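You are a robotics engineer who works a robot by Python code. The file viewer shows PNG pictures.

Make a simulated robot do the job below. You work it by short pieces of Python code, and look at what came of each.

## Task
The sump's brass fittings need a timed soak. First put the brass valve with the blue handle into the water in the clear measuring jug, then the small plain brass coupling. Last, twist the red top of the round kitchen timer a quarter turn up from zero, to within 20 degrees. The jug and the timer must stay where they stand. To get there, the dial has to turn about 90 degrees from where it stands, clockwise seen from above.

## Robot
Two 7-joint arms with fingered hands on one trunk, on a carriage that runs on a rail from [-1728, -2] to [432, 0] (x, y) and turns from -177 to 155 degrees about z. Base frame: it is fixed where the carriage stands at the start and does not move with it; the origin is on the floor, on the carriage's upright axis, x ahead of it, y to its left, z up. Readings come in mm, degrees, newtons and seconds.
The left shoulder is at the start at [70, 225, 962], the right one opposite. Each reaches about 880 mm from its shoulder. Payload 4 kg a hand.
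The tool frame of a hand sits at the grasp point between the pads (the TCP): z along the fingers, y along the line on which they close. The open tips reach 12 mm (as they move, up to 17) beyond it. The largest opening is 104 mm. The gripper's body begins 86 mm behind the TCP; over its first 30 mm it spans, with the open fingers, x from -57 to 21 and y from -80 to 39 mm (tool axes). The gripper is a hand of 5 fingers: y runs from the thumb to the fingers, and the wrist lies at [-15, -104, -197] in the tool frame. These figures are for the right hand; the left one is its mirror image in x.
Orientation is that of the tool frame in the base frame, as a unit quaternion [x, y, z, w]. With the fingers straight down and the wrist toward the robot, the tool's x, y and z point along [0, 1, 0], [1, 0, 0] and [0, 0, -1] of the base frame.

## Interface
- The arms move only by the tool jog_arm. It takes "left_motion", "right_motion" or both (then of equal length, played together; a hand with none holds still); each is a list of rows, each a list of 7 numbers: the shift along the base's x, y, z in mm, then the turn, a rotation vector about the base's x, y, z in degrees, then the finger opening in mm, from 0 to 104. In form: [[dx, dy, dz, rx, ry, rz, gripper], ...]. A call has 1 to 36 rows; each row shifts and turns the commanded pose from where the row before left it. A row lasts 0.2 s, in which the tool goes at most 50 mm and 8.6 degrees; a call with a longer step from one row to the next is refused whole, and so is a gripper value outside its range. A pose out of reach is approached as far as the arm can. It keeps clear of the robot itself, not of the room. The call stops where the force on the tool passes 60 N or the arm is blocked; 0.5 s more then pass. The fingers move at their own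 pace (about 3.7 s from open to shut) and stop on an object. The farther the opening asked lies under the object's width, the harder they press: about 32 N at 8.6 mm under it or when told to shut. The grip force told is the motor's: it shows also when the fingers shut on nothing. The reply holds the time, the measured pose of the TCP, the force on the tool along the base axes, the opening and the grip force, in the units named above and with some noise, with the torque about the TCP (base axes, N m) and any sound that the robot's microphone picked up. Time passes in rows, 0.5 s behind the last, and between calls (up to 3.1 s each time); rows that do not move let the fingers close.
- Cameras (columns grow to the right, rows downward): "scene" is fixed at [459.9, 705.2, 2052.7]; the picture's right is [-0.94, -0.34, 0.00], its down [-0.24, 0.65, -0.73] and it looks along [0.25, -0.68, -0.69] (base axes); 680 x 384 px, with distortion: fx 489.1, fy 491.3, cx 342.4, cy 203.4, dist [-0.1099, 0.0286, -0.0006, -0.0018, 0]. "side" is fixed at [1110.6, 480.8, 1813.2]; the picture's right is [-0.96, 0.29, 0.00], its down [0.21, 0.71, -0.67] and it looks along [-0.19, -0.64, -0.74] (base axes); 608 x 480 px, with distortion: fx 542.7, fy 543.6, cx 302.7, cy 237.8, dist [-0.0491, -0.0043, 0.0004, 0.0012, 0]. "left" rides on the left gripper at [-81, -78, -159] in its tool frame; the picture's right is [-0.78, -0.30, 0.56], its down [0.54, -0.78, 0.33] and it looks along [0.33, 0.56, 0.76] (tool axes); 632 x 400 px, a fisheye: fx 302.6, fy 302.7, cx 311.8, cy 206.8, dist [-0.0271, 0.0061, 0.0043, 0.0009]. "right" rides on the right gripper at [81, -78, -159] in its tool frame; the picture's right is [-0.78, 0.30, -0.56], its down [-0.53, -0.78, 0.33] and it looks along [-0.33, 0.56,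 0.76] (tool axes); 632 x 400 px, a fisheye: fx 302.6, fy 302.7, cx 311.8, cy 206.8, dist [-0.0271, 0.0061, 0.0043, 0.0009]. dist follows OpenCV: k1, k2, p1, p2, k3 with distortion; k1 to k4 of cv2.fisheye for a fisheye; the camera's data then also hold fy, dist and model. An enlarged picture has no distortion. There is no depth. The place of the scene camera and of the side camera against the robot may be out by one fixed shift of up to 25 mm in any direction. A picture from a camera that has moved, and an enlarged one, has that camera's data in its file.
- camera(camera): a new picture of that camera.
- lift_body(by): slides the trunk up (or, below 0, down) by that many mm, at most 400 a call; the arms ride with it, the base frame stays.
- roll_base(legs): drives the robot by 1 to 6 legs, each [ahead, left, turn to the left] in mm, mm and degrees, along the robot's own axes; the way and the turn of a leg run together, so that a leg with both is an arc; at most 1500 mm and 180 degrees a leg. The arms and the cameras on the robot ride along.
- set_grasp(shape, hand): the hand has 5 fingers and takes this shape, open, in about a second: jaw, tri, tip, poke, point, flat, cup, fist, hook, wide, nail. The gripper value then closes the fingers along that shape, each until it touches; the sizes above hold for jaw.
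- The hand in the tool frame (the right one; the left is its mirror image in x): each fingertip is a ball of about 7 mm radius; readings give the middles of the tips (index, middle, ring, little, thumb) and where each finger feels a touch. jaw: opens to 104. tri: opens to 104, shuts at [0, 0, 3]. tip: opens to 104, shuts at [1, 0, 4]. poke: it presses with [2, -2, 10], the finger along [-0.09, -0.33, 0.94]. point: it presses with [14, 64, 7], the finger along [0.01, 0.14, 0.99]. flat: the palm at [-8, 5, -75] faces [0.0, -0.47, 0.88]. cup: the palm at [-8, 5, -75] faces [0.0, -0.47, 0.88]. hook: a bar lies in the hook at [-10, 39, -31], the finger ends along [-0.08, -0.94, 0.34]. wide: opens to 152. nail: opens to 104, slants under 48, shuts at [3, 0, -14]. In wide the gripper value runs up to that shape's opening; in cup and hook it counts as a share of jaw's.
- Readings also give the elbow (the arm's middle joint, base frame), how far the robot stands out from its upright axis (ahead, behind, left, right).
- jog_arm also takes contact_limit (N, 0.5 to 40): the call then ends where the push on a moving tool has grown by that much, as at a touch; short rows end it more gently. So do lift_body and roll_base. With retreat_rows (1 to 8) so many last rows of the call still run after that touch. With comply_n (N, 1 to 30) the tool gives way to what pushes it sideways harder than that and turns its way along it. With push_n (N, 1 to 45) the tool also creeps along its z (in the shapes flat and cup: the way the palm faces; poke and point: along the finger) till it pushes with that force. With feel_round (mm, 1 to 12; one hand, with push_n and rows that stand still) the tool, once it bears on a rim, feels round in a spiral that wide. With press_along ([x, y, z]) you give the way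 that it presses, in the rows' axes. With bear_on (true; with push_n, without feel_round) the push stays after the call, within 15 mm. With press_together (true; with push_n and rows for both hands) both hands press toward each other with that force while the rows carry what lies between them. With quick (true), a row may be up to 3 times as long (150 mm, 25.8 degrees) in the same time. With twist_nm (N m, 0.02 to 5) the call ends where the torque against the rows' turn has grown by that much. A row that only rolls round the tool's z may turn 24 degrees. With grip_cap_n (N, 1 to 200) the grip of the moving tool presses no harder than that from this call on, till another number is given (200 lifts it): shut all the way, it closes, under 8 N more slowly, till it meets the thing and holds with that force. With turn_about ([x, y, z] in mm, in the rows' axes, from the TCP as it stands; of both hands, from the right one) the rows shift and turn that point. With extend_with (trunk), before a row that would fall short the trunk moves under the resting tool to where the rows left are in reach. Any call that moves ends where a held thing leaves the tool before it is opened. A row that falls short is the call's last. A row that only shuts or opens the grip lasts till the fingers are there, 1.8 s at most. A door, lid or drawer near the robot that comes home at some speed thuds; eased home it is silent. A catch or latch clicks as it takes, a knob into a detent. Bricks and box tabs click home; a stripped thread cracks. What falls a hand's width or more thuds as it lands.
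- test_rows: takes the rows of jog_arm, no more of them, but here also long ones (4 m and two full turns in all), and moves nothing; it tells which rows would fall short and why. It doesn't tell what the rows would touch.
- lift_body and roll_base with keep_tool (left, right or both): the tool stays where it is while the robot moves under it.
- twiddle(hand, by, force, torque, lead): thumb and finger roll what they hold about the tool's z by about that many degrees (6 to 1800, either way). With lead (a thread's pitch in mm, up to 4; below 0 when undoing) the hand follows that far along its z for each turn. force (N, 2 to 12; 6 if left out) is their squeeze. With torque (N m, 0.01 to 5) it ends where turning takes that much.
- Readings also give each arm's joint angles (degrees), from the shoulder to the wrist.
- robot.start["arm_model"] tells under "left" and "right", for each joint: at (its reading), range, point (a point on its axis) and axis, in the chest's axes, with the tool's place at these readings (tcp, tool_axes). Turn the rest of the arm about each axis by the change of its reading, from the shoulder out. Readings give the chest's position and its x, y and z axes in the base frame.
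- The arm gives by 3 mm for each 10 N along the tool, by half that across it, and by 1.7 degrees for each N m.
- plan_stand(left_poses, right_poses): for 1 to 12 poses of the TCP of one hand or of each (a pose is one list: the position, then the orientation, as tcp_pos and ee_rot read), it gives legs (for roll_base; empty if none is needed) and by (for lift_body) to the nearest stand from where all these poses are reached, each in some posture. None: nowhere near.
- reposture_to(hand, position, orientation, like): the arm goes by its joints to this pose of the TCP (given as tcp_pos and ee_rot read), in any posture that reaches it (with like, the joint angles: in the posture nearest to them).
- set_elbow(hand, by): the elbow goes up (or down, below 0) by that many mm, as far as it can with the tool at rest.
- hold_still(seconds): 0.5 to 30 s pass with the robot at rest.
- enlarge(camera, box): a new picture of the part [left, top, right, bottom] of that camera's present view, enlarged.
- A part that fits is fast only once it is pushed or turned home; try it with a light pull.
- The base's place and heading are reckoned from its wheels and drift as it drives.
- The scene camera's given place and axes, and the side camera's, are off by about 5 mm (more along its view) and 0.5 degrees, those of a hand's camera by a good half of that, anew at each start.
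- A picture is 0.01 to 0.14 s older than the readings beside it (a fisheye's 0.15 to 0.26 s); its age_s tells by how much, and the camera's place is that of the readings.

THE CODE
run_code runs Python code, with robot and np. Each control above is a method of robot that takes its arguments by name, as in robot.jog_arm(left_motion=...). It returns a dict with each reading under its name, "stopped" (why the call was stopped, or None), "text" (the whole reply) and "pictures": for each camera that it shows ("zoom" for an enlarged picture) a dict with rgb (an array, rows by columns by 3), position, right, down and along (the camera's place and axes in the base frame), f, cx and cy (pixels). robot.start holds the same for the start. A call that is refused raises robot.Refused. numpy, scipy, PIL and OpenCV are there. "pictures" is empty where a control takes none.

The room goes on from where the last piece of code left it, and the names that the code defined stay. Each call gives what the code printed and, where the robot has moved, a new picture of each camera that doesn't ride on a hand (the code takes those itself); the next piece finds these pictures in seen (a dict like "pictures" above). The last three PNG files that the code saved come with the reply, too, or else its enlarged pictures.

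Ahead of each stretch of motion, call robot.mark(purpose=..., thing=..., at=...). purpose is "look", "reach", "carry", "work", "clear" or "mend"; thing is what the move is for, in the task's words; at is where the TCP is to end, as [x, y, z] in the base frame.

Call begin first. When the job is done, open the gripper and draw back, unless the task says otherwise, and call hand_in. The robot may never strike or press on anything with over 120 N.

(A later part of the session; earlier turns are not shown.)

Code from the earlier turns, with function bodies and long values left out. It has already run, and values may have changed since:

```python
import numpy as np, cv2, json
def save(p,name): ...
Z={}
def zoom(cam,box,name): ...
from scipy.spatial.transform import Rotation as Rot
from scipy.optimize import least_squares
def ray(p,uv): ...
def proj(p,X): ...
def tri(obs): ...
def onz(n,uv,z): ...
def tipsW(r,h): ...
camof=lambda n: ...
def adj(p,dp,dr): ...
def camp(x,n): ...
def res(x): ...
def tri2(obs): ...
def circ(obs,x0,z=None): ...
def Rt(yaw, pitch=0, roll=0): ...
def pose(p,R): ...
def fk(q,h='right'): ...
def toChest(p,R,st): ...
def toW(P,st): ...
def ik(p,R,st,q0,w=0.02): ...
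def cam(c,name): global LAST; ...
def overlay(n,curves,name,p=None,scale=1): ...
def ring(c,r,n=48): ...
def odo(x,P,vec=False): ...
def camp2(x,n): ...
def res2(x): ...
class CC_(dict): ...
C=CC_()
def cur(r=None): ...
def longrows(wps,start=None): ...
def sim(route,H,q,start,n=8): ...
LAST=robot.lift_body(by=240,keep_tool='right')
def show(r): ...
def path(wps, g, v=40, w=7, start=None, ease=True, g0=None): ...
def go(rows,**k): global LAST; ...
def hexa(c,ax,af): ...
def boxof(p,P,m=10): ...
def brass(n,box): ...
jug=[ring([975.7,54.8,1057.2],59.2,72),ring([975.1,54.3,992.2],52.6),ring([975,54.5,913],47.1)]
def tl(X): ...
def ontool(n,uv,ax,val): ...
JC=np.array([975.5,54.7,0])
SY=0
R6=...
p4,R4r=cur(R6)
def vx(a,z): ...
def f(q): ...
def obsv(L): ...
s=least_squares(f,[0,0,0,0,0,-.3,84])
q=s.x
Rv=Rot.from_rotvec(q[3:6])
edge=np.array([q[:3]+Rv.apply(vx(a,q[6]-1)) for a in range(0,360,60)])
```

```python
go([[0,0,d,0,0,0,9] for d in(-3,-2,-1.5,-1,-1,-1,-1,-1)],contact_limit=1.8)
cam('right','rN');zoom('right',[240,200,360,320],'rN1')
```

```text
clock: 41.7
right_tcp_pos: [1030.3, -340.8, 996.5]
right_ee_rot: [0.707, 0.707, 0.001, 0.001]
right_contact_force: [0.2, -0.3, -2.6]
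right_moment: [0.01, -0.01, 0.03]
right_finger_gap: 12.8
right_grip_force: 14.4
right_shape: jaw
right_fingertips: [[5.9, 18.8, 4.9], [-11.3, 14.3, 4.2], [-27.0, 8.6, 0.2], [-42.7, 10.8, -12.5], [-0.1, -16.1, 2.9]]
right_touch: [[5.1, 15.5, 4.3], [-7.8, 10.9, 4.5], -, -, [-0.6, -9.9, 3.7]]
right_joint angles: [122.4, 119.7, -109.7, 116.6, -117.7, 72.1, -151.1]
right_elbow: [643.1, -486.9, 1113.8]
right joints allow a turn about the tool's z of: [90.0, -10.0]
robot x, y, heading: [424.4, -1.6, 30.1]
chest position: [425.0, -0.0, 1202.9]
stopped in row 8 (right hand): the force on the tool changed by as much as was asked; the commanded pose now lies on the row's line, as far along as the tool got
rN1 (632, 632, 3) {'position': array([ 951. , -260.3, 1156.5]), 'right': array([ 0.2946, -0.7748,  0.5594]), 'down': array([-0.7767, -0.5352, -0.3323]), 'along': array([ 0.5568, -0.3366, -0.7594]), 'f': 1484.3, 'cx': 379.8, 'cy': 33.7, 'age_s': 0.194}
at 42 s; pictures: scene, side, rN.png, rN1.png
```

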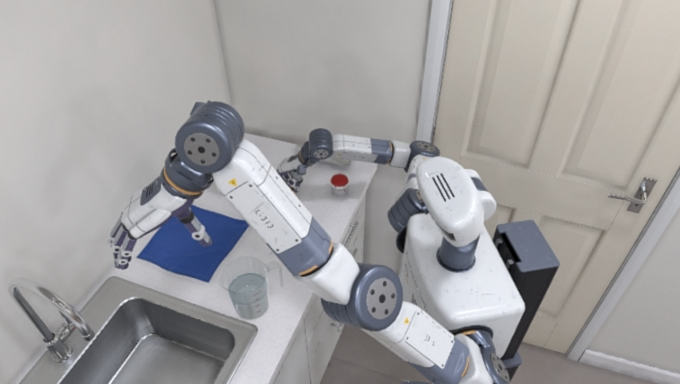

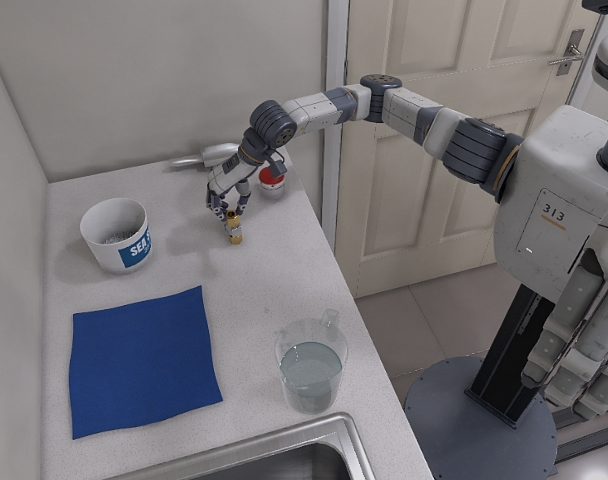

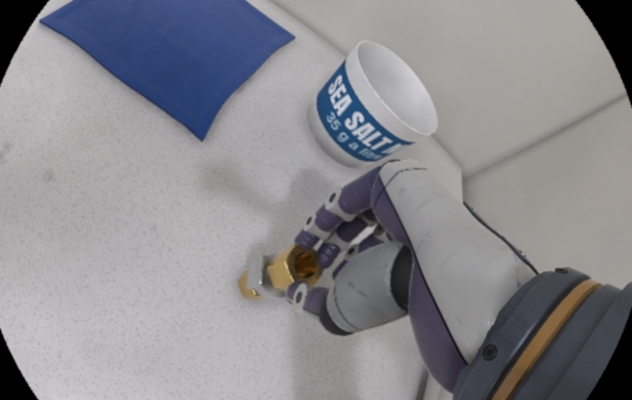

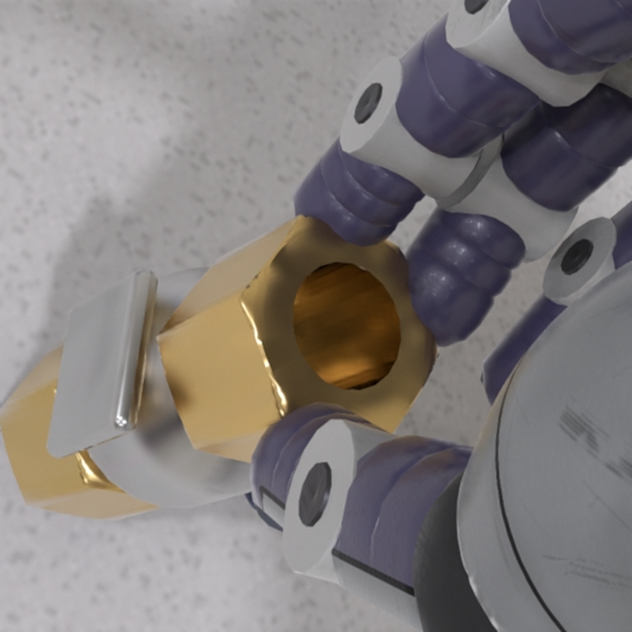

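```python
p,R=cur()
piv=p+R.apply([12.6,-6.7,84.5]);pinT=np.array([0,0,4.]);pin=p+R.apply(pinT)
ax=-Rt(SY).apply([0,1,0])
ths=[3,8,15,22,29,36,42,48,54,60,66,72,77,81,84,86]
wps=[]
for th in ths:
    Ra=Rot.from_rotvec(ax*np.radians(th));rho=min(th,46);Rh=Rot.from_rotvec(ax*np.radians(rho))*R
    P=piv+Ra.apply(pin-piv)-Rh.apply(pinT)+[0,0,-1.5*min(1,th/15)]
    wps.append((P,Rh,9))
print(wps[6][0],wps[-1][0],wps[-1][1].apply([0,0,1]))
rows=longrows(wps)
t=robot.test_rows(right_motion=rows)['text'];print(t)
if t.startswith('every'):
    go(rows);R7=LAST
    cam('right','rO');zoom('right',[220,180,400,360],'rO1')
    zoom('side',[180,185,300,295],'dO1')
```

```text
[1030.3        -281.00963257  981.72200199] [1030.3        -245.87909203  931.44601   ] [ 0.00282885 -0.71933692 -0.69465559]
every row is in reach
right fingertips at the last pose, as now bent (base frame): [[1049.0, -244.0, 925.0], [1043.0, -255.0, 938.0], [1038.0, -263.0, 952.0], [1040.0, -266.0, 972.0], [1014.0, -248.0, 931.0]]
clock: 45.4
right_tcp_pos: [1031.0, -243.5, 935.5]
right_ee_rot: [0.651, 0.648, -0.277, 0.284]
right_contact_force: [-0.8, 1.2, 6.6]
right_moment: [-0.16, -0.07, 0.0]
right_finger_gap: 13.1
right_grip_force: 15.6
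right_shape: jaw
right_fingertips: [[6.8, 18.2, 4.5], [-11.7, 16.1, 3.4], [-27.0, 8.6, 0.2], [-42.7, 10.8, -12.5], [-2.4, -15.8, 3.1]]
right_touch: [[5.0, 15.1, 6.0], [-8.1, 13.8, 11.9], -, -, [-1.2, -11.0, 3.5]]
right_joint angles: [101.6, 76.2, -127.1, 122.6, -148.8, 101.2, -112.8]
right_elbow: [845.0, -392.9, 1210.6]
right joints allow a turn about the tool's z of: [40.0, -50.0]
robot x, y, heading: [424.4, -1.6, 30.1]
chest position: [421.9, 1.2, 1202.8]
rO1 (632, 632, 3) {'position': array([951.6, -73.5, 986.2]), 'right': array([ 0.2874, -0.1273,  0.9493]), 'down': array([-0.7786, -0.6083,  0.1541]), 'along': array([ 0.5579, -0.7834, -0.274 ]), 'f': 927.6, 'cx': 322.7, 'cy': 89.2, 'age_s': 0.178}
dO1 (480, 608, 3) {'position': array([1110.6,  480.8, 1813.2]), 'right': array([-0.9572,  0.2895,  0.    ]), 'down': array([ 0.2146,  0.7096, -0.6711]), 'along': array([-0.1943, -0.6424, -0.7414]), 'f': 2363.2, 'cx': 577.8, 'cy': 230.5, 'age_s': 0.103}
at 45 s; pictures: scene, side, rO.png, rO1.png, dO1.png
```

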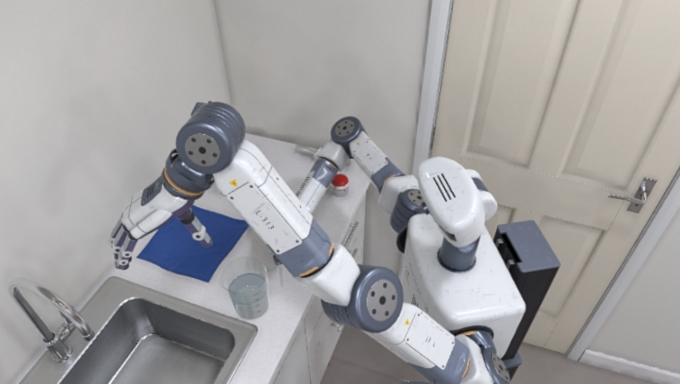

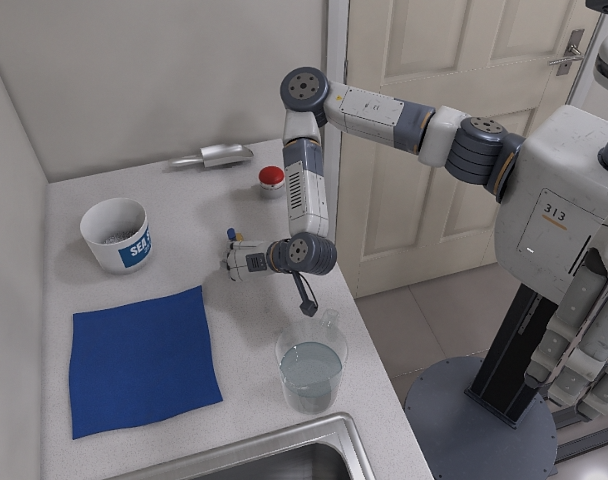

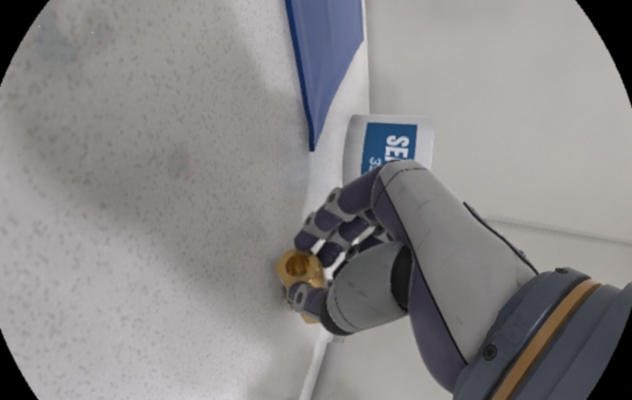

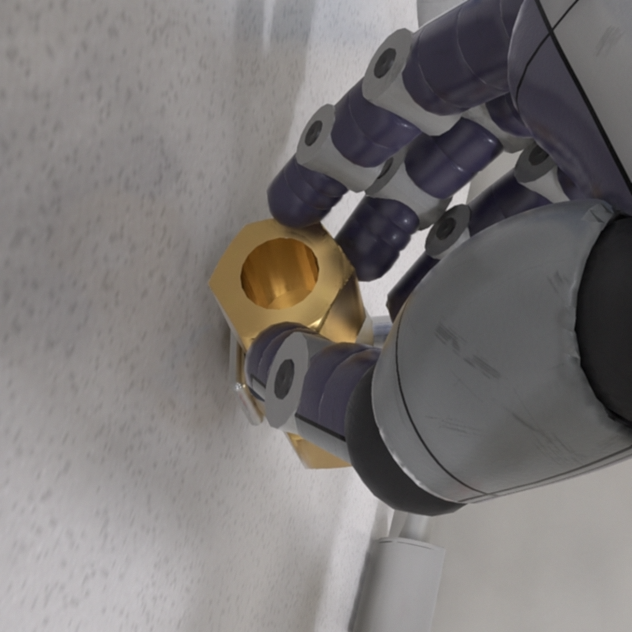

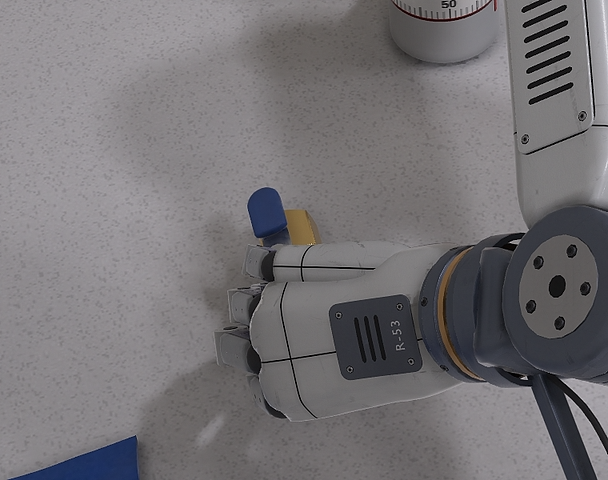

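```python
robot.mark(purpose='mend',thing='brass valve with the blue handle',at=[1028,-285,958])
p,R=cur()
rows=[[0,1,3,0,0,0,9],[0,0,0,0,0,0,50]]+path([([1029,-262,954],Rt(SY,0,-25)),([1028,-283,962],Rt(SY))],50,v=14,w=7,start=(p+[0,-1,-1],R))
t=robot.test_rows(right_motion=rows)['text'];print(t)
if t.startswith('every'):
    go(rows);R8=LAST
    cam('right','rP');zoom('right',[220,190,380,350],'rP1')
    zoom('side',[195,190,275,270],'dP1')
```

```text
every row is in reach
right fingertips at the last pose, as now bent (base frame): [[1044.0, -275.0, 958.0], [1043.0, -294.0, 959.0], [1036.0, -309.0, 963.0], [1038.0, -325.0, 975.0], [1011.0, -284.0, 960.0]]
clock: 48.7
right_tcp_pos: [1027.0, -283.0, 963.8]
right_ee_rot: [0.706, 0.708, 0.002, -0.003]
right_contact_force: [0.3, 0.4, 0.0]
right_moment: [0.01, 0.02, -0.02]
right_finger_gap: 50.6
right_grip_force: 0.1
right_shape: jaw
right_fingertips: [[6.6, 32.5, 4.0], [-11.0, 31.6, 4.2], [-26.7, 31.7, -0.2], [-41.3, 35.5, -13.0], [0.0, -33.6, 3.2]]
right_joint angles: [114.8, 114.3, -114.7, 121.9, -123.8, 65.2, -135.9]
right_elbow: [663.6, -489.3, 1140.7]
right joints allow a turn about the tool's z of: [320.0, -20.0]
robot x, y, heading: [424.4, -1.6, 30.1]
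chest position: [424.6, -0.1, 1202.5]
rP1 (632, 632, 3) {'position': array([ 947.3, -204.6, 1123. ]), 'right': array([ 0.2996, -0.7807,  0.5483]), 'down': array([-0.7751, -0.5343, -0.3372]), 'along': array([ 0.5563, -0.324 , -0.7652]), 'f': 1064.4, 'cx': 365.1, 'cy': 61.6, 'age_s': 0.167}
dP1 (480, 608, 3) {'position': array([1110.6,  480.8, 1813.2]), 'right': array([-0.9572,  0.2895,  0.    ]), 'down': array([ 0.2146,  0.7096, -0.6711]), 'along': array([-0.1943, -0.6424, -0.7414]), 'f': 3254.3, 'cx': 710.9, 'cy': 286.9, 'age_s': 0.059}
at 49 s; pictures: scene, side, rP.png, rP1.png, dP1.png
```

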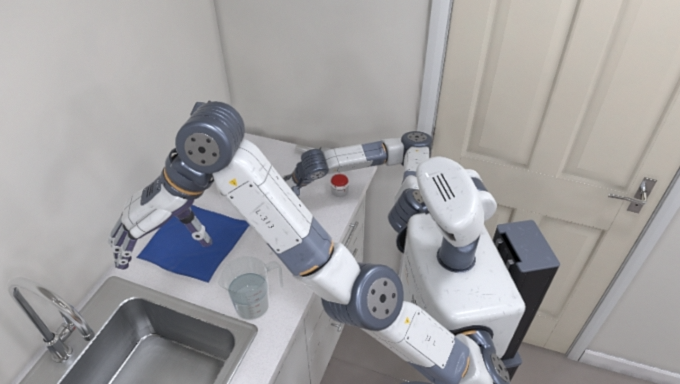

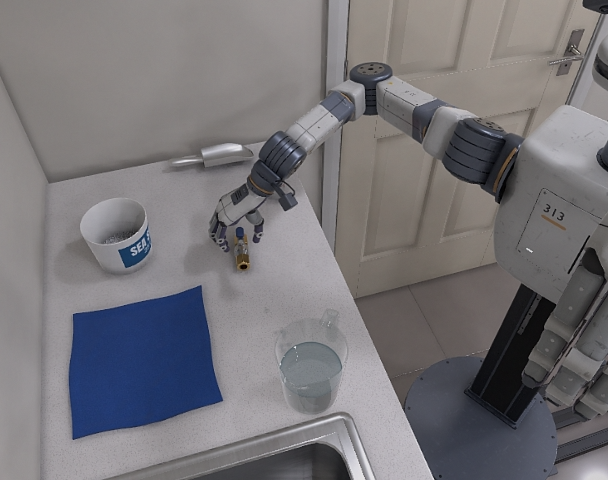

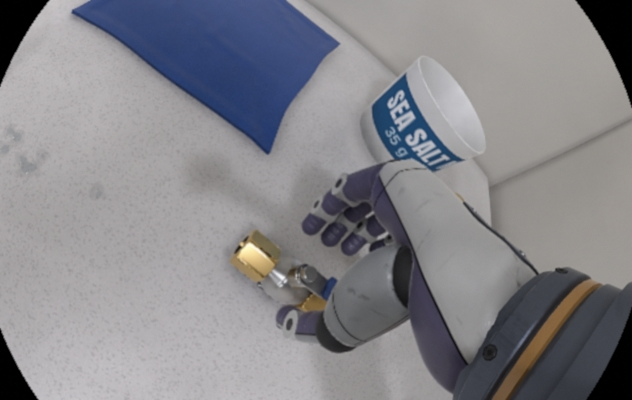

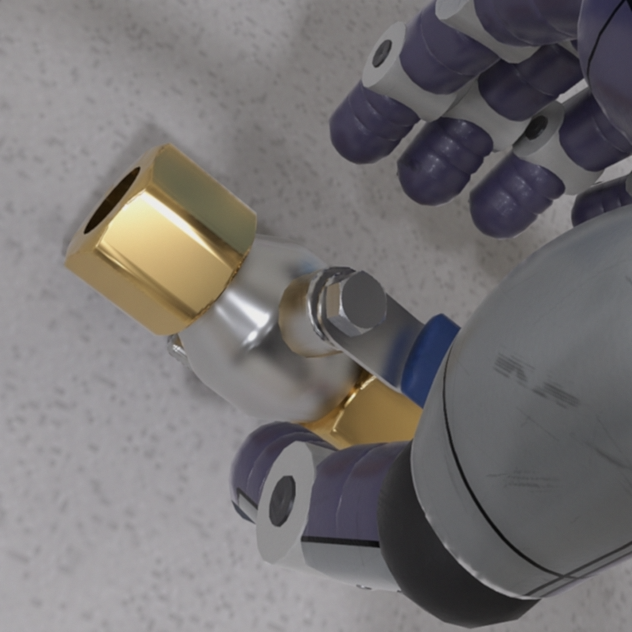

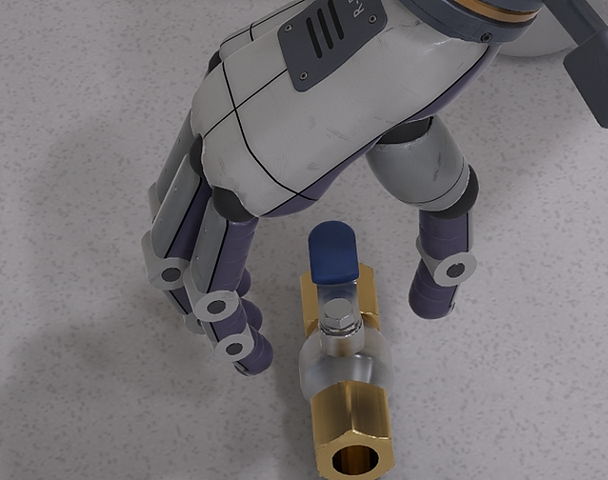

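```python
p4,R4r=cur(R8)
for k,(a,b) in {'hole':((112,200),(355,460)),'nut':((364,299),(337,309)),'ridge':((118,212),(351,431))}.items():
    X,e=tri2([('rP1',a),('dP1',b)]);print(k,X,tl(X),e)
for z in(961,963): print(z,'nut',tl(onz(C['rP1'],(364,299),z)),tl(onz(C['dP1'],(337,309),z)),'tip',tl(onz(C['dP1'],(332,222),z)),'hole',tl(onz(C['rP1'],(112,200),z-33)),tl(onz(C['dP1'],(355,460),z-33)))
print([tl(onz(C['dP1'],uv,952)) for uv in[(321,340),(364,335)]],[tl(onz(C['dP1'],uv,957)) for uv in[(317,292),(357,288)]],[tl(onz(C['dP1'],uv,961)) for uv in[(309,262),(358,258)]])
for k,(a,b) in {'iDIP':((382,53),(234,349)),'tIP':((282,500),(455,271))}.items():
    X,e=tri2([('rP1',a),('dP1',b)]);print(k,X,tl(X),e)
```

```text
hole [1029.4 -246.5  931. ] [36.3  2.5 33.1] [0.3, 0.3]
nut [1023.8 -289.   963. ] [-6.  -3.2  0.8] [0.3, 0.3]
ridge [1026.7 -248.6  940.9] [34.2 -0.2 23.1] [3.6, 3.6]
961 nut [-6.7 -2.5  2.8] [-8.2 -3.3  2.7] tip [-50.2 -10.7   2.5] hole [35.8  3.5 36. ] [33.4  2.4 36. ]
963 nut [-5.7 -3.5  0.8] [-6.4 -3.1  0.8] tip [-48.3 -10.5   0.5] hole [36.3  2.7 34.1] [35.2  2.6 34. ]
[array([-3.7,  4.3, 11.8]), array([ -1.6, -10.8,  11.8])] [array([-22. ,   1.2,   6.6]), array([-19.6, -12.7,   6.7])] [array([-33.3,   1.3,   2.6]), array([-30.1, -15.9,   2.6])]
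iDIP [1062.8 -269.9  975.3] [ 13.1  35.8 -11.5] [0.5, 0.5]
tIP [ 982.5 -277.2  981.7] [  6.1 -44.5 -17.8] [0.6, 0.6]
at 49 s; pictures: none, as the robot has not moved
```

```python
GY=-8
G=np.array([1023.8,-289,957])-Rt(GY).apply([-2.3,0,0])
rows=path([(G,Rt(GY))],36,v=5,w=4,ease=False)+[[0,0,0,0,0,0,0]]*4
go(rows,grip_cap_n=16);R9=LAST
cam('right','rQ');zoom('right',[220,190,380,350],'rQ1')
zoom('side',[195,190,275,280],'dQ1')
```

```text
clock: 51.6
right_tcp_pos: [1023.4, -285.9, 955.9]
right_ee_rot: [0.753, 0.658, 0.002, -0.004]
right_contact_force: [-0.1, 0.3, -0.1]
right_mean force: [-0.33, 0.44, -0.16]
right_moment: [0.04, 0.0, 0.01]
right_finger_gap: 6.9
right_grip_force: 15.7
right_shape: jaw
right_fingertips: [[6.2, 11.1, 3.9], [-10.8, 8.8, 3.5], [-28.2, 5.2, 0.5], [-43.6, 7.8, -11.6], [0.0, -11.2, 2.1]]
right_touch: [[4.0, 6.9, 3.5], [-9.3, 7.7, 1.8], [-24.8, 3.5, -5.1], -, [0.5, -6.8, 2.1]]
right_joint angles: [114.0, 113.4, -116.1, 123.2, -129.0, 68.5, -125.1]
right_elbow: [665.4, -488.0, 1145.7]
right joints allow a turn about the tool's z of: [310.0, -30.0]
robot x, y, heading: [424.4, -1.6, 30.1]
chest position: [424.7, 0.0, 1202.5]
rQ1 (632, 632, 3) {'position': array([ 956.2, -198.7, 1117. ]), 'right': array([ 0.191 , -0.8127,  0.5504]), 'down': array([-0.842 , -0.4239, -0.3336]), 'along': array([ 0.5045, -0.3997, -0.7653]), 'f': 1064.4, 'cx': 365.1, 'cy': 61.6, 'age_s': 0.174}
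dQ1 (480, 608, 3) {'position': array([1110.6,  480.8, 1813.2]), 'right': array([-0.9572,  0.2895,  0.    ]), 'down': array([ 0.2146,  0.7096, -0.6711]), 'along': array([-0.1943, -0.6424, -0.7414]), 'f': 2890.0, 'cx': 665.3, 'cy': 254.8, 'age_s': 0.066}
at 52 s; pictures: scene, side, rQ.png, rQ1.png, dQ1.png
```

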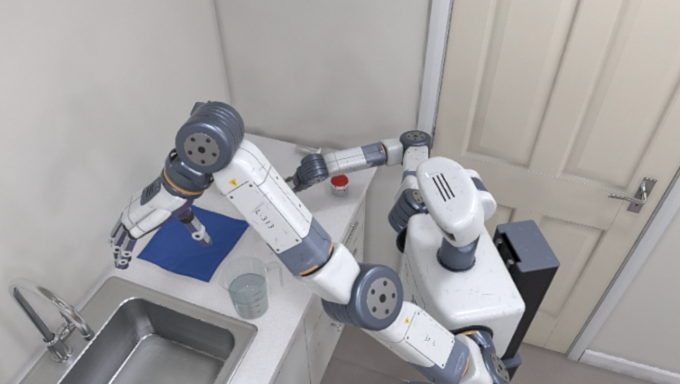

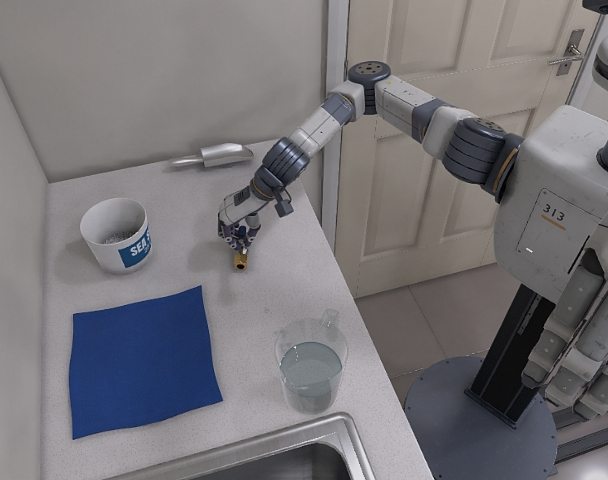

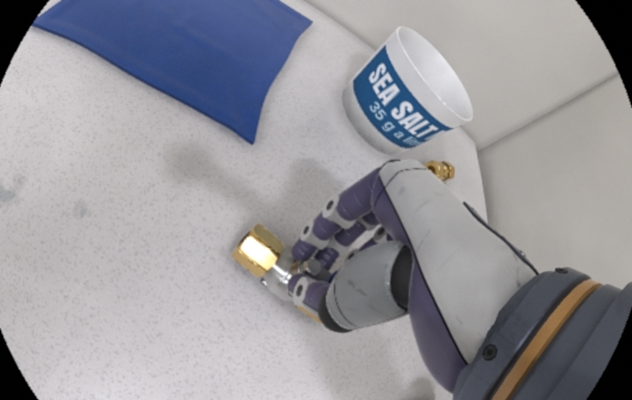

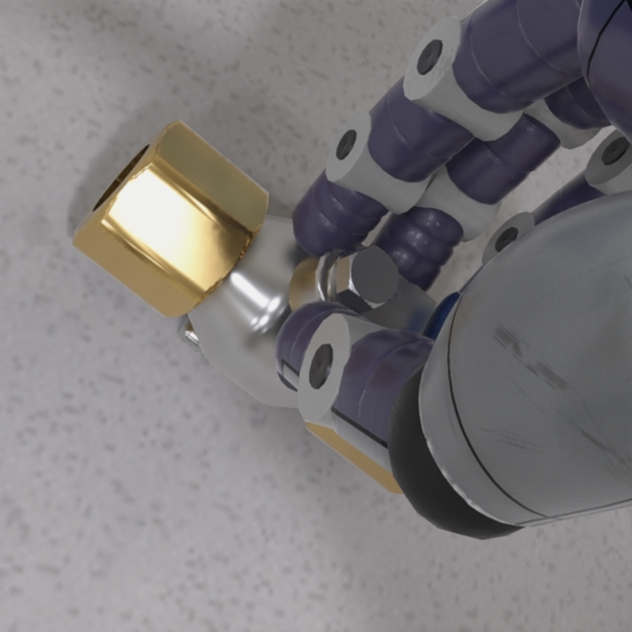

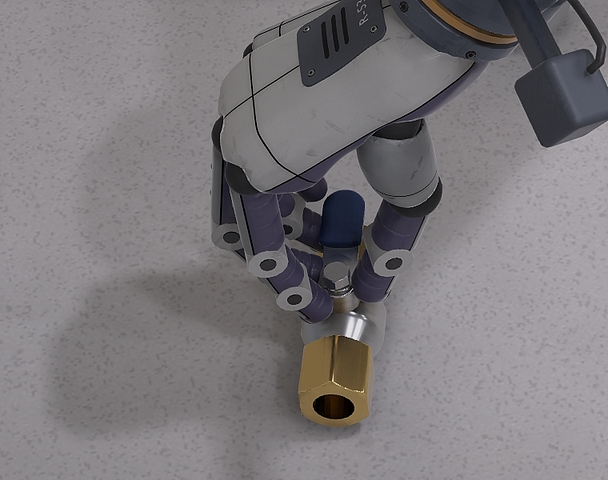

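```python
JY=15
JP=JC-Rt(JY).apply([-6,1,0]);JP[2]=1115
robot.mark(purpose='mend',thing='brass valve with the blue handle',at=[JP[0],JP[1],1020])
go([[0,0,d,0,0,0,0] for d in(2,5,8,10)])
cam('right','rR');zoom('right',[220,190,380,350],'rR1')
a,b=brass('rQ',[220,200,290,290]),brass('rR',[220,200,290,290]);print(a,b)
if np.linalg.norm(a[:2]-b[:2])<7 and LAST['stopped'] is None:
    rows=path([([1020,-265,1050],Rt(-7)),([995,-120,1128],Rt(4)),([978,10,1128],Rt(13)),(JP,Rt(JY))],0,v=26)
    t=robot.test_rows(right_motion=rows)['text'];print(len(rows),t)
    if t.startswith('every'):
        go(rows);R10=LAST
        cam('right','rS');zoom('right',[200,180,380,360],'rS1')
        zoom('side',[270,280,360,370],'dS1');zoom('scene',[205,230,295,290],'sS1')
```

```text
clock: 52.9
right_tcp_pos: [1022.3, -286.6, 980.5]
right_ee_rot: [0.753, 0.658, 0.0, -0.003]
right_contact_force: [0.2, 0.4, -2.3]
right_moment: [0.01, -0.01, 0.01]
right_finger_gap: 6.9
right_grip_force: 16.3
right_shape: jaw
right_fingertips: [[6.2, 11.1, 3.9], [-10.8, 8.8, 3.5], [-28.1, 4.3, -0.6], [-43.6, 7.8, -11.6], [0.0, -11.2, 2.1]]
right_touch: [[4.4, 7.3, 3.8], [-9.2, 7.2, 2.3], [-25.1, 4.1, -5.9], -, [0.5, -7.7, 1.4]]
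right_joint angles: [116.0, 113.5, -112.7, 123.9, -126.1, 72.9, -127.4]
right_elbow: [669.5, -486.8, 1142.8]
right joints allow a turn about the tool's z of: [310.0, -30.0]
robot x, y, heading: [424.4, -1.6, 30.1]
chest position: [424.8, 0.0, 1202.6]
rR1 (632, 632, 3) {'position': array([ 956.4, -197.3, 1141. ]), 'right': array([ 0.1906, -0.8122,  0.5512]), 'down': array([-0.8415, -0.4243, -0.3343]), 'along': array([ 0.5054, -0.4003, -0.7644]), 'f': 1064.4, 'cx': 365.1, 'cy': 61.6, 'age_s': 0.187}
[ 259.26689189  251.59543919 1184.        ] [ 258.46812749  252.24900398 1506.        ]
19 every row is in reach
right fingertips at the last pose, as now bent (base frame): [[983.0, 70.0, 1111.0], [987.0, 53.0, 1112.0], [985.0, 35.0, 1116.0], [992.0, 21.0, 1128.0], [963.0, 58.0, 1114.0]]
clock: 57.1
right_tcp_pos: [973.2, 61.3, 1114.5]
right_ee_rot: [0.611, 0.792, -0.001, 0.0]
right_contact_force: [-0.8, -0.4, -2.5]
right_moment: [0.01, 0.03, -0.02]
right_finger_gap: 6.8
right_grip_force: 16.0
right_shape: jaw
right_fingertips: [[7.2, 9.7, 4.3], [-10.8, 8.8, 3.5], [-27.0, 3.5, 0.2], [-43.6, 7.8, -11.6], [-0.2, -10.4, 1.7]]
right_touch: [[4.3, 7.0, 4.1], [-8.1, 6.6, 2.7], [-24.3, 3.6, -6.5], -, [-0.3, -6.0, 2.3]]
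right_joint angles: [117.0, 55.6, -100.0, 123.2, -107.3, 87.1, -97.8]
right_elbow: [894.7, -298.9, 1292.2]
right joints allow a turn about the tool's z of: [300.0, -50.0]
robot x, y, heading: [424.4, -1.6, 30.1]
chest position: [424.8, 0.1, 1202.3]
rS1 (632, 632, 3) {'position': array([ 877.3,  120.3, 1274.4]), 'right': array([ 0.4824, -0.6741,  0.5594]), 'down': array([-0.6145, -0.7155, -0.3323]), 'along': array([ 0.6243, -0.1835, -0.7594]), 'f': 920.4, 'cx': 397.9, 'cy': 86.4, 'age_s': 0.173}
dS1 (480, 608, 3) {'position': array([1110.6,  480.8, 1813.2]), 'right': array([-0.9572,  0.2895,  0.    ]), 'down': array([ 0.2146,  0.7096, -0.6711]), 'along': array([-0.1943, -0.6424, -0.7414]), 'f': 2884.7, 'cx': 238.5, 'cy': -223.9, 'age_s': 0.097}
sS1 (385, 680, 3) {'position': array([ 459.9,  705.2, 2052.7]), 'right': array([-0.939 , -0.3439,  0.    ]), 'down': array([-0.2366,  0.646 , -0.7258]), 'along': array([ 0.2496, -0.6815, -0.688 ]), 'f': 3100.4, 'cx': 930.2, 'cy': -168.2, 'age_s': 0.066}
at 57 s; pictures: scene, side, rS1.png, dS1.png, sS1.png
```

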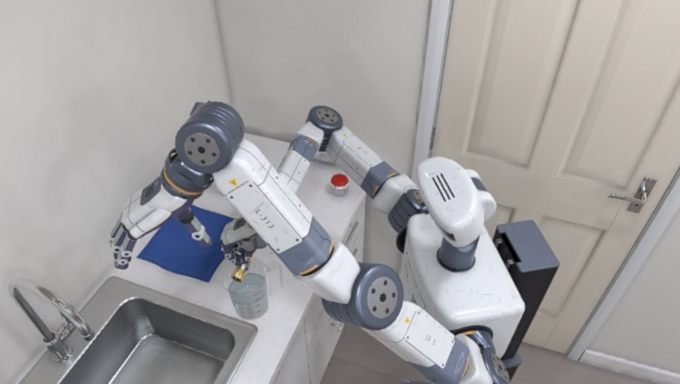

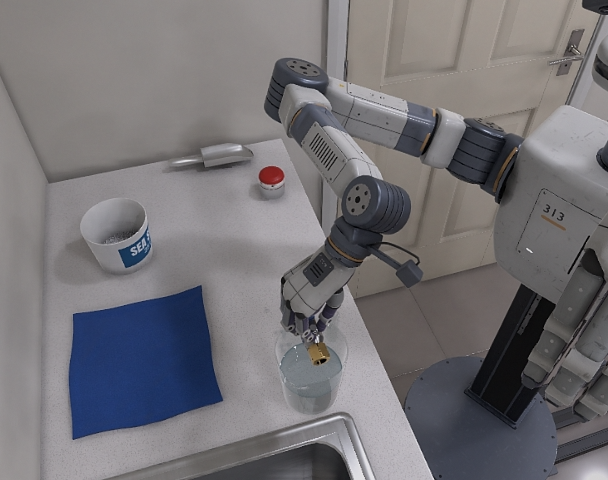

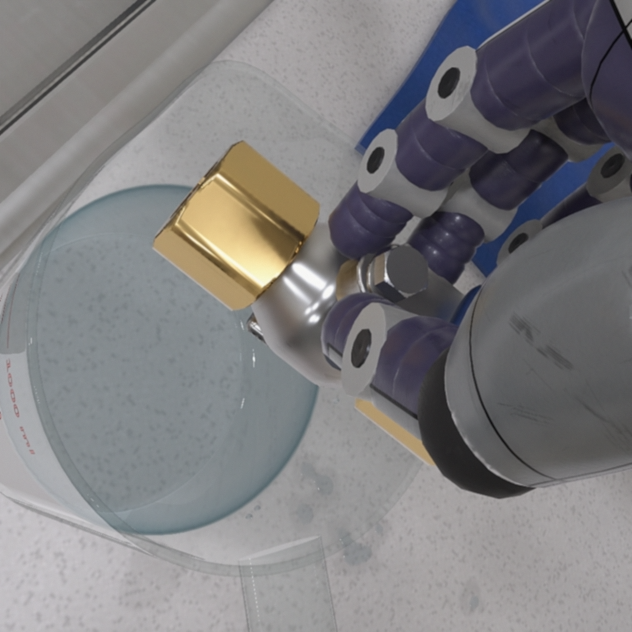

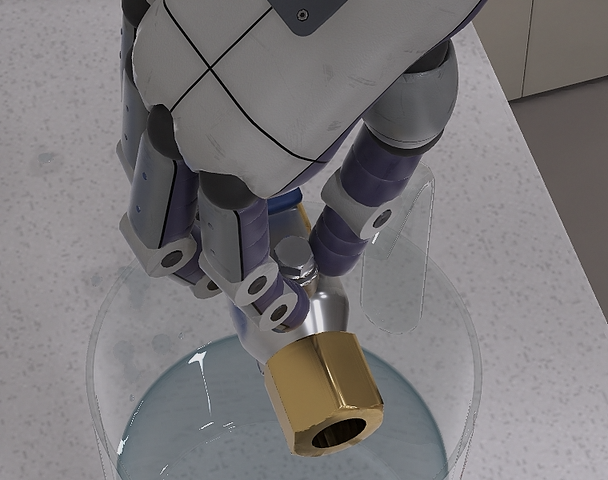

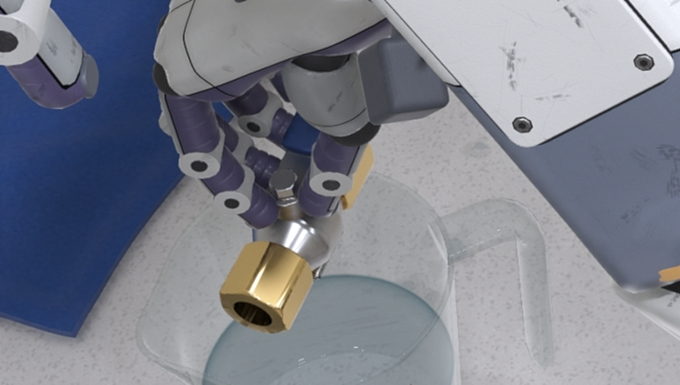

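```python
p4,R4r=cur(R10)
M={}
for k,o in {'hole':[('sS1',(252,314)),('dS1',(338,435))],'nut':[('sS1',(283,180)),('dS1',(293,251)),('rS1',(407,269))],'iPIP':[('sS1',(200,166)),('dS1',(256,287)),('rS1',(449,82))],'tIP':[('sS1',(331,186)),('dS1',(381,219)),('rS1',(361,348))],'rDIP':[('sS1',(254,128)),('rS1',(519,245))]}.items():
    X,e=tri2(o);M[k]=tl(X);print(k,tl(X),e)
print('far hex edge',ontool('sS1',(373,155),2,24),ontool('rS1',(432,464),2,28))
print('mid PIP outer',ontool('dS1',(120,228),2,-32),'ring',ontool('dS1',(116,150),2,-34))
print('jug centre in tool',tl([975.6,54.8,1057.2]))
overlay('rS1',jug,'o1',C['rS1'])
```

```text
hole [34.1  8.1 28.9] [0.3, 0.3]
nut [-2.4 -0.1 -9.5] [0.6, 1.2, 1.2]
iPIP [ 16.5  23.6 -37. ] [0.9, 0.9, 1.2]
tIP [  7.1 -23.  -19.8] [0.5, 1.1, 1.1]
rDIP [-19.8  13.9 -18.4] [0.0, 0.0]
far hex edge [-45.5 -22.4  24. ] [-44. -21.  28.]
mid PIP outer [-22.6  44.1 -32. ] ring [-44.4  32.8 -34. ]
jug centre in tool [-6.8  0.8 57.3]
at 57 s; pictures: o1.png
```

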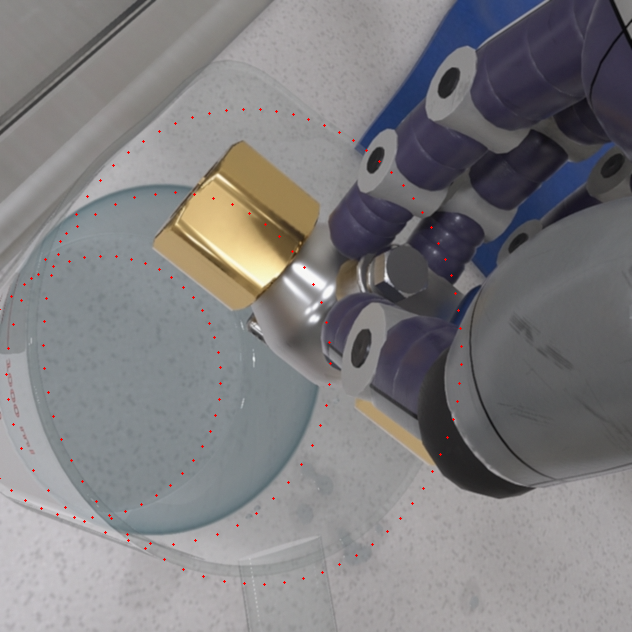

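```python
p,R=cur()
JD=p+R.apply([-6+9.3,1.3-0.5,0]);JD[2]=1018;print(JD)
go(path([([JD[0],JD[1],1098],R),(JD,R)],0,v=8),contact_limit=3)
cam('right','rT');zoom('right',[150,140,410,400],'rT1');overlay('rT1',jug,'o1',C['rT1'])
zoom('side',[255,295,385,425],'dT1');zoom('scene',[205,235,305,325],'sT1')
```

```text
[ 973.13628134   64.69498334 1018.        ]
clock: 61.6
right_tcp_pos: [975.5, 65.5, 1017.6]
right_ee_rot: [0.611, 0.792, 0.0, -0.001]
right_contact_force: [-0.2, 0.1, -2.7]
right_moment: [0.03, 0.01, 0.02]
right_finger_gap: 7.0
right_grip_force: 16.0
right_shape: jaw
right_fingertips: [[6.7, 9.7, 4.0], [-11.3, 9.7, 3.2], [-28.8, 2.3, -0.9], [-43.6, 7.8, -11.6], [0.7, -12.2, 1.2]]
right_touch: [[2.8, 6.1, 3.4], [-7.8, 6.0, 3.2], [-23.9, -0.3, -3.0], -, [-0.9, -7.0, 2.9]]
right_joint angles: [106.9, 55.6, -106.9, 126.2, -121.4, 80.3, -89.8]
right_elbow: [906.2, -292.3, 1258.8]
right joints allow a turn about the tool's z of: [290.0, -50.0]
robot x, y, heading: [424.4, -1.6, 30.1]
chest position: [424.8, 0.1, 1202.6]
rT1 (632, 632, 3) {'position': array([ 877.6,  123.4, 1177.4]), 'right': array([ 0.4818, -0.6768,  0.5566]), 'down': array([-0.6161, -0.7133, -0.3341]), 'along': array([ 0.6231, -0.182 , -0.7607]), 'f': 562.0, 'cx': 406.4, 'cy': 143.8, 'age_s': 0.171}
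dT1 (480, 608, 3) {'position': array([1110.6,  480.8, 1813.2]), 'right': array([-0.9572,  0.2895,  0.    ]), 'down': array([ 0.2146,  0.7096, -0.6711]), 'along': array([-0.1943, -0.6424, -0.7414]), 'f': 1988.6, 'cx': 240.5, 'cy': -209.4, 'age_s': 0.062}
sT1 (385, 680, 3) {'position': array([ 459.9,  705.2, 2052.7]), 'right': array([-0.939 , -0.3439,  0.    ]), 'down': array([-0.2366,  0.646 , -0.7258]), 'along': array([ 0.2496, -0.6815, -0.688 ]), 'f': 2059.8, 'cx': 712.1, 'cy': -132.7, 'age_s': 0.098}
at 62 s; pictures: scene, side, o1.png, dT1.png, sT1.png
```

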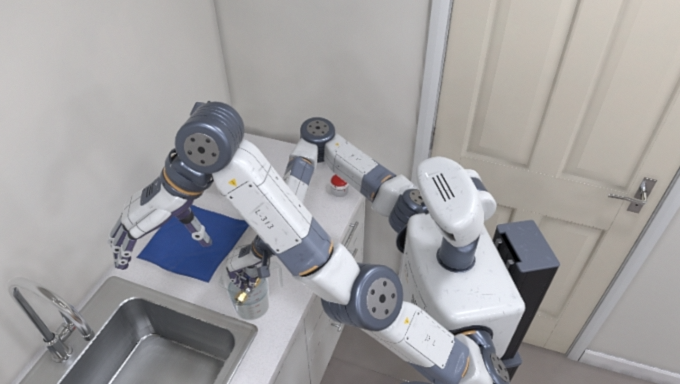

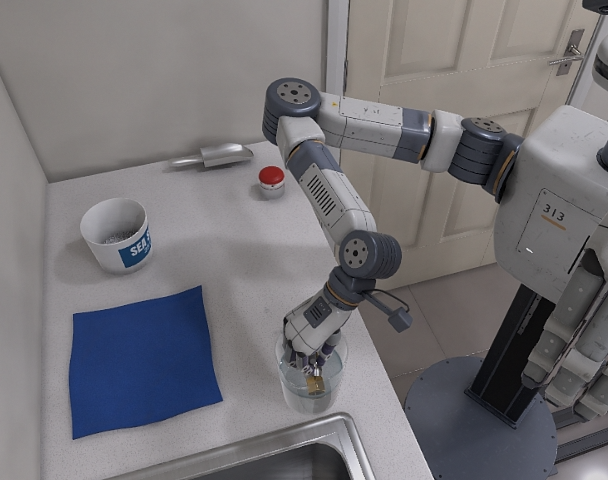

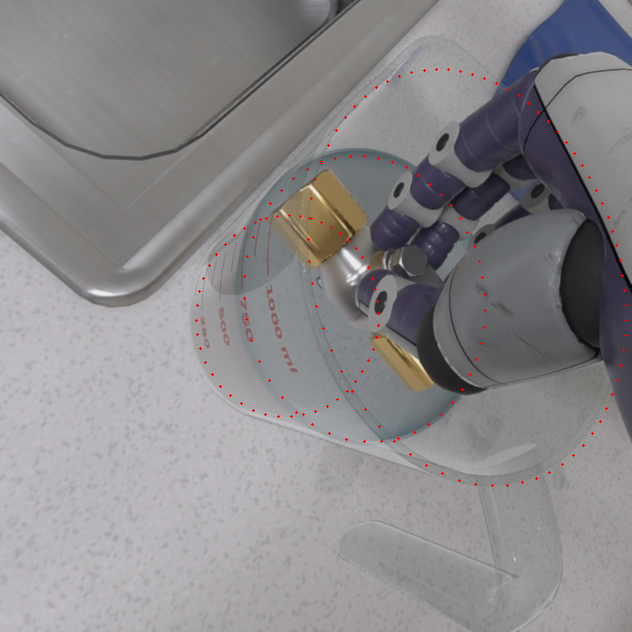

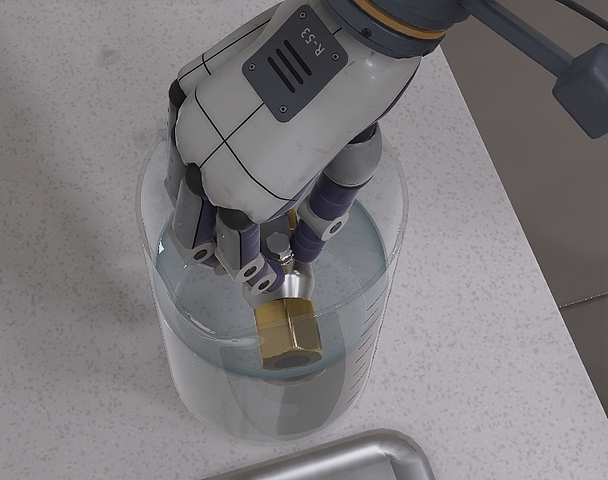

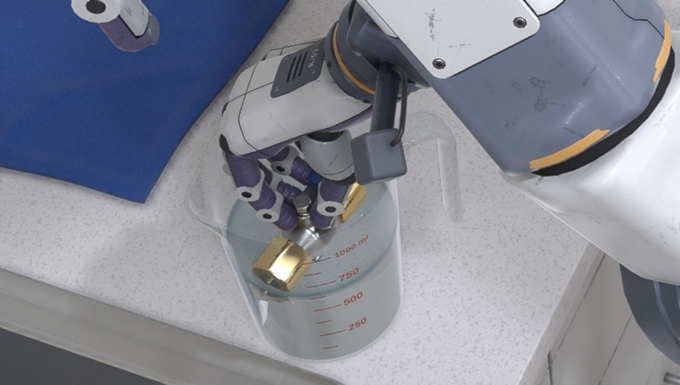

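```python
robot.mark(purpose='clear',thing='brass valve with the blue handle',at=[974,65,1090])
go([[-2,-1,0,0,0,0,0],[0,0,0,0,0,0,22],[0,0,0,0,0,0,22]])
cam('right','rU');zoom('right',[200,170,380,350],'rU1')
zoom('side',[255,295,385,425],'dU1');zoom('scene',[205,235,305,325],'sU1')
```

```text
clock: 62.9
right_tcp_pos: [971.7, 64.2, 1018.8]
right_ee_rot: [0.611, 0.792, 0.0, 0.0]
right_contact_force: [-0.2, 1.1, 0.3]
right_mean force: [0.12, -0.23, 0.16]
right_moment: [0.0, 0.0, 0.01]
right_finger_gap: 23.2
right_grip_force: 0.1
right_shape: jaw
right_fingertips: [[6.9, 18.6, 3.5], [-11.3, 18.0, 3.7], [-28.6, 18.2, -0.4], [-43.2, 19.2, -12.4], [0.3, -19.3, 2.5]]
right_joint angles: [107.0, 55.9, -106.9, 126.8, -121.5, 80.5, -89.6]
right_elbow: [906.6, -297.2, 1255.9]
right joints allow a turn about the tool's z of: [290.0, -50.0]
robot x, y, heading: [424.4, -1.6, 30.1]
chest position: [424.6, 0.0, 1202.6]
rU1 (632, 632, 3) {'position': array([ 874.9,  120.7, 1178.2]), 'right': array([ 0.4817, -0.6764,  0.5572]), 'down': array([-0.6173, -0.7133, -0.3321]), 'along': array([ 0.622 , -0.1839, -0.7612]), 'f': 933.7, 'cx': 397.8, 'cy': 121.2, 'age_s': 0.17}
dU1 (480, 608, 3) {'position': array([1110.6,  480.8, 1813.2]), 'right': array([-0.9572,  0.2895,  0.    ]), 'down': array([ 0.2146,  0.7096, -0.6711]), 'along': array([-0.1943, -0.6424, -0.7414]), 'f': 1988.6, 'cx': 240.5, 'cy': -209.4, 'age_s': 0.061}
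sU1 (385, 680, 3) {'position': array([ 459.9,  705.2, 2052.7]), 'right': array([-0.939 , -0.3439,  0.    ]), 'down': array([-0.2366,  0.646 , -0.7258]), 'along': array([ 0.2496, -0.6815, -0.688 ]), 'f': 2059.8, 'cx': 712.1, 'cy': -132.7, 'age_s': 0.097}
at 63 s; pictures: scene, side, rU1.png, dU1.png, sU1.png
```

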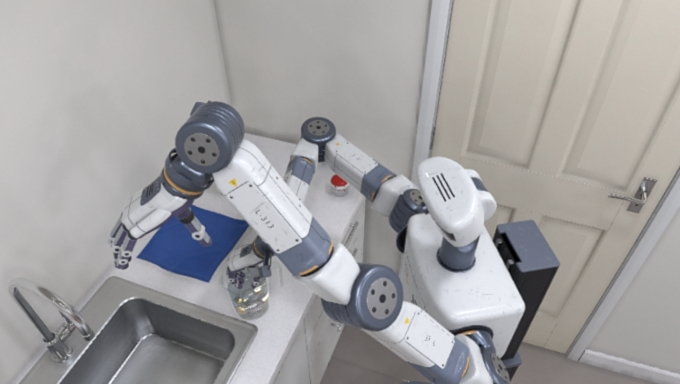

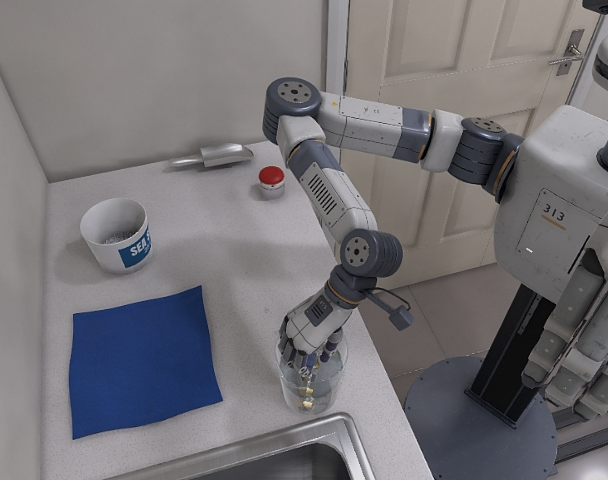

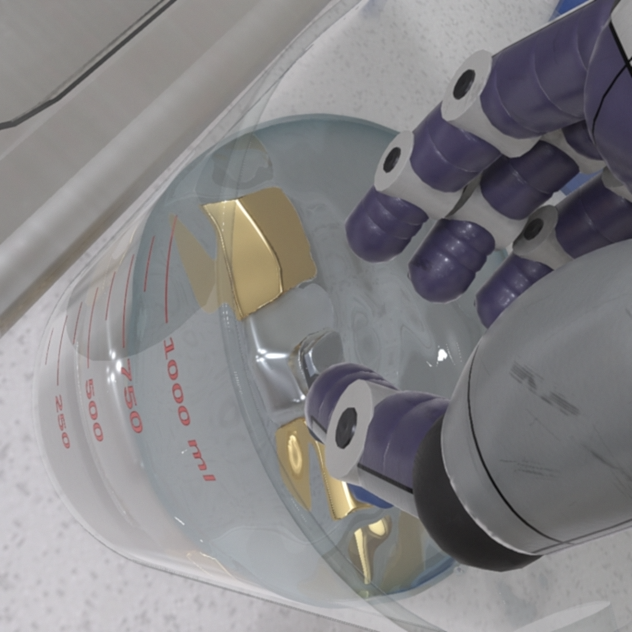

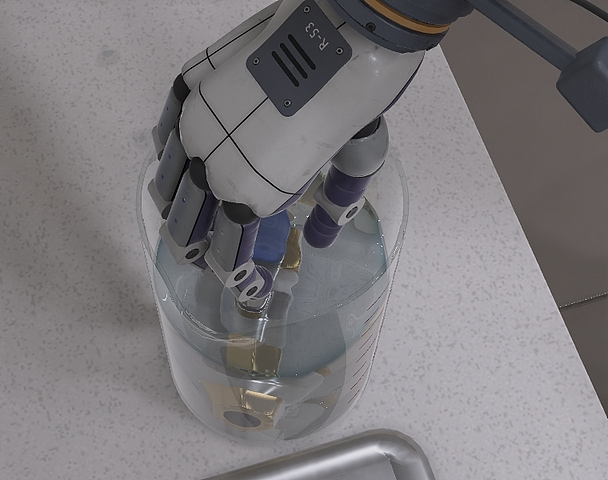

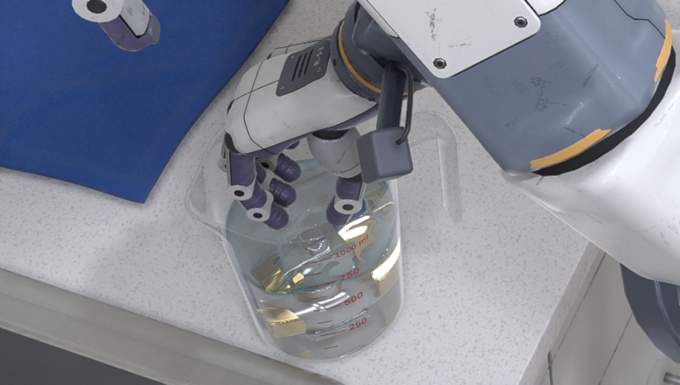

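```python
CY=-58.1;Cc=np.array([1241.3,-486.7,927.5]);RC=Rt(CY,0,6)
GC=Cc-RC.apply([-2.2,0,3.0])
preC=GC-RC.apply([0,0,55])
p,R=cur()
rows=path([([p[0],p[1],1060],R),([p[0]+3,p[1]-6,1095],R),([1050,-170,1115],Rt(-18,0,2)),([1180,-440,1060],Rt(-52,0,6)),(preC+[-8,-2,25],RC),(preC,RC)],74,v=36)
z=p[2]
for r_ in rows:
    z+=r_[2]
    if z<1085 and r_[2]>0: r_[6]=22
t=robot.test_rows(right_motion=rows)['text'];print(GC,preC,len(rows),t)
print(robot.test_rows(right_motion=rows+longrows([(GC,RC,74)],(preC,RC)))['text'])
if t.startswith('every'):
    robot.mark(purpose='reach',thing='small plain brass coupling',at=GC.tolist())
    go(rows);R11=LAST
    cam('right','rV');zoom('right',[220,190,380,350],'rV1')
    cax=Rt(CY).apply([0,1,0]);cm=[hexa(Cc+s*cax,cax,27) for s in(-24.5,24.5)]
    overlay('rV1',cm,'o1',C['rV1']);save(Z['rV'],'rV.png')
    zoom('side',[255,295,385,425],'dV1')
```

```text
[1242.89128093 -485.70951485  930.71352831] [1238.01048711 -488.74754144  985.41223255] 23 every row is in reach
right fingertips at the last pose, as now bent (base frame): [[1254.0, -501.0, 982.0], [1239.0, -510.0, 980.0], [1224.0, -519.0, 983.0], [1212.0, -530.0, 993.0], [1229.0, -473.0, 983.0]]
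every row is in reach
right fingertips at the last pose, as now bent (base frame): [[1259.0, -498.0, 928.0], [1244.0, -507.0, 926.0], [1229.0, -516.0, 928.0], [1217.0, -527.0, 938.0], [1233.0, -470.0, 929.0]]
clock: 68.0
right_tcp_pos: [1239.2, -490.0, 984.5]
right_ee_rot: [0.96, 0.276, 0.05, -0.013]
right_contact_force: [0.5, 0.7, 0.8]
right_moment: [0.02, -0.03, 0.01]
right_finger_gap: 74.0
right_grip_force: 0.1
right_shape: jaw
right_fingertips: [[6.1, 44.2, 5.0], [-10.4, 43.5, 4.6], [-28.1, 45.3, 0.1], [-41.3, 45.7, -13.8], [0.3, -44.7, 3.0]]
right_joint angles: [104.7, 78.8, -115.9, 50.6, -113.0, 61.4, -109.1]
right_elbow: [836.3, -400.7, 1214.3]
right joints allow a turn about the tool's z of: [30.0, -40.0]
robot x, y, heading: [424.4, -1.6, 30.1]
chest position: [424.7, -0.4, 1202.6]
rV1 (632, 632, 3) {'position': array([1251.8, -389.8, 1151.9]), 'right': array([-0.5461, -0.6901,  0.4751]), 'down': array([-0.834 ,  0.3938, -0.3866]), 'along': array([ 0.0797, -0.6073, -0.7905]), 'f': 1064.4, 'cx': 365.1, 'cy': 61.6, 'age_s': 0.169}
dV1 (480, 608, 3) {'position': array([1110.6,  480.8, 1813.2]), 'right': array([-0.9572,  0.2895,  0.    ]), 'down': array([ 0.2146,  0.7096, -0.6711]), 'along': array([-0.1943, -0.6424, -0.7414]), 'f': 1988.6, 'cx': 240.5, 'cy': -209.4, 'age_s': 0.094}
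at 68 s; pictures: scene, side, o1.png, rV.png, dV1.png
```

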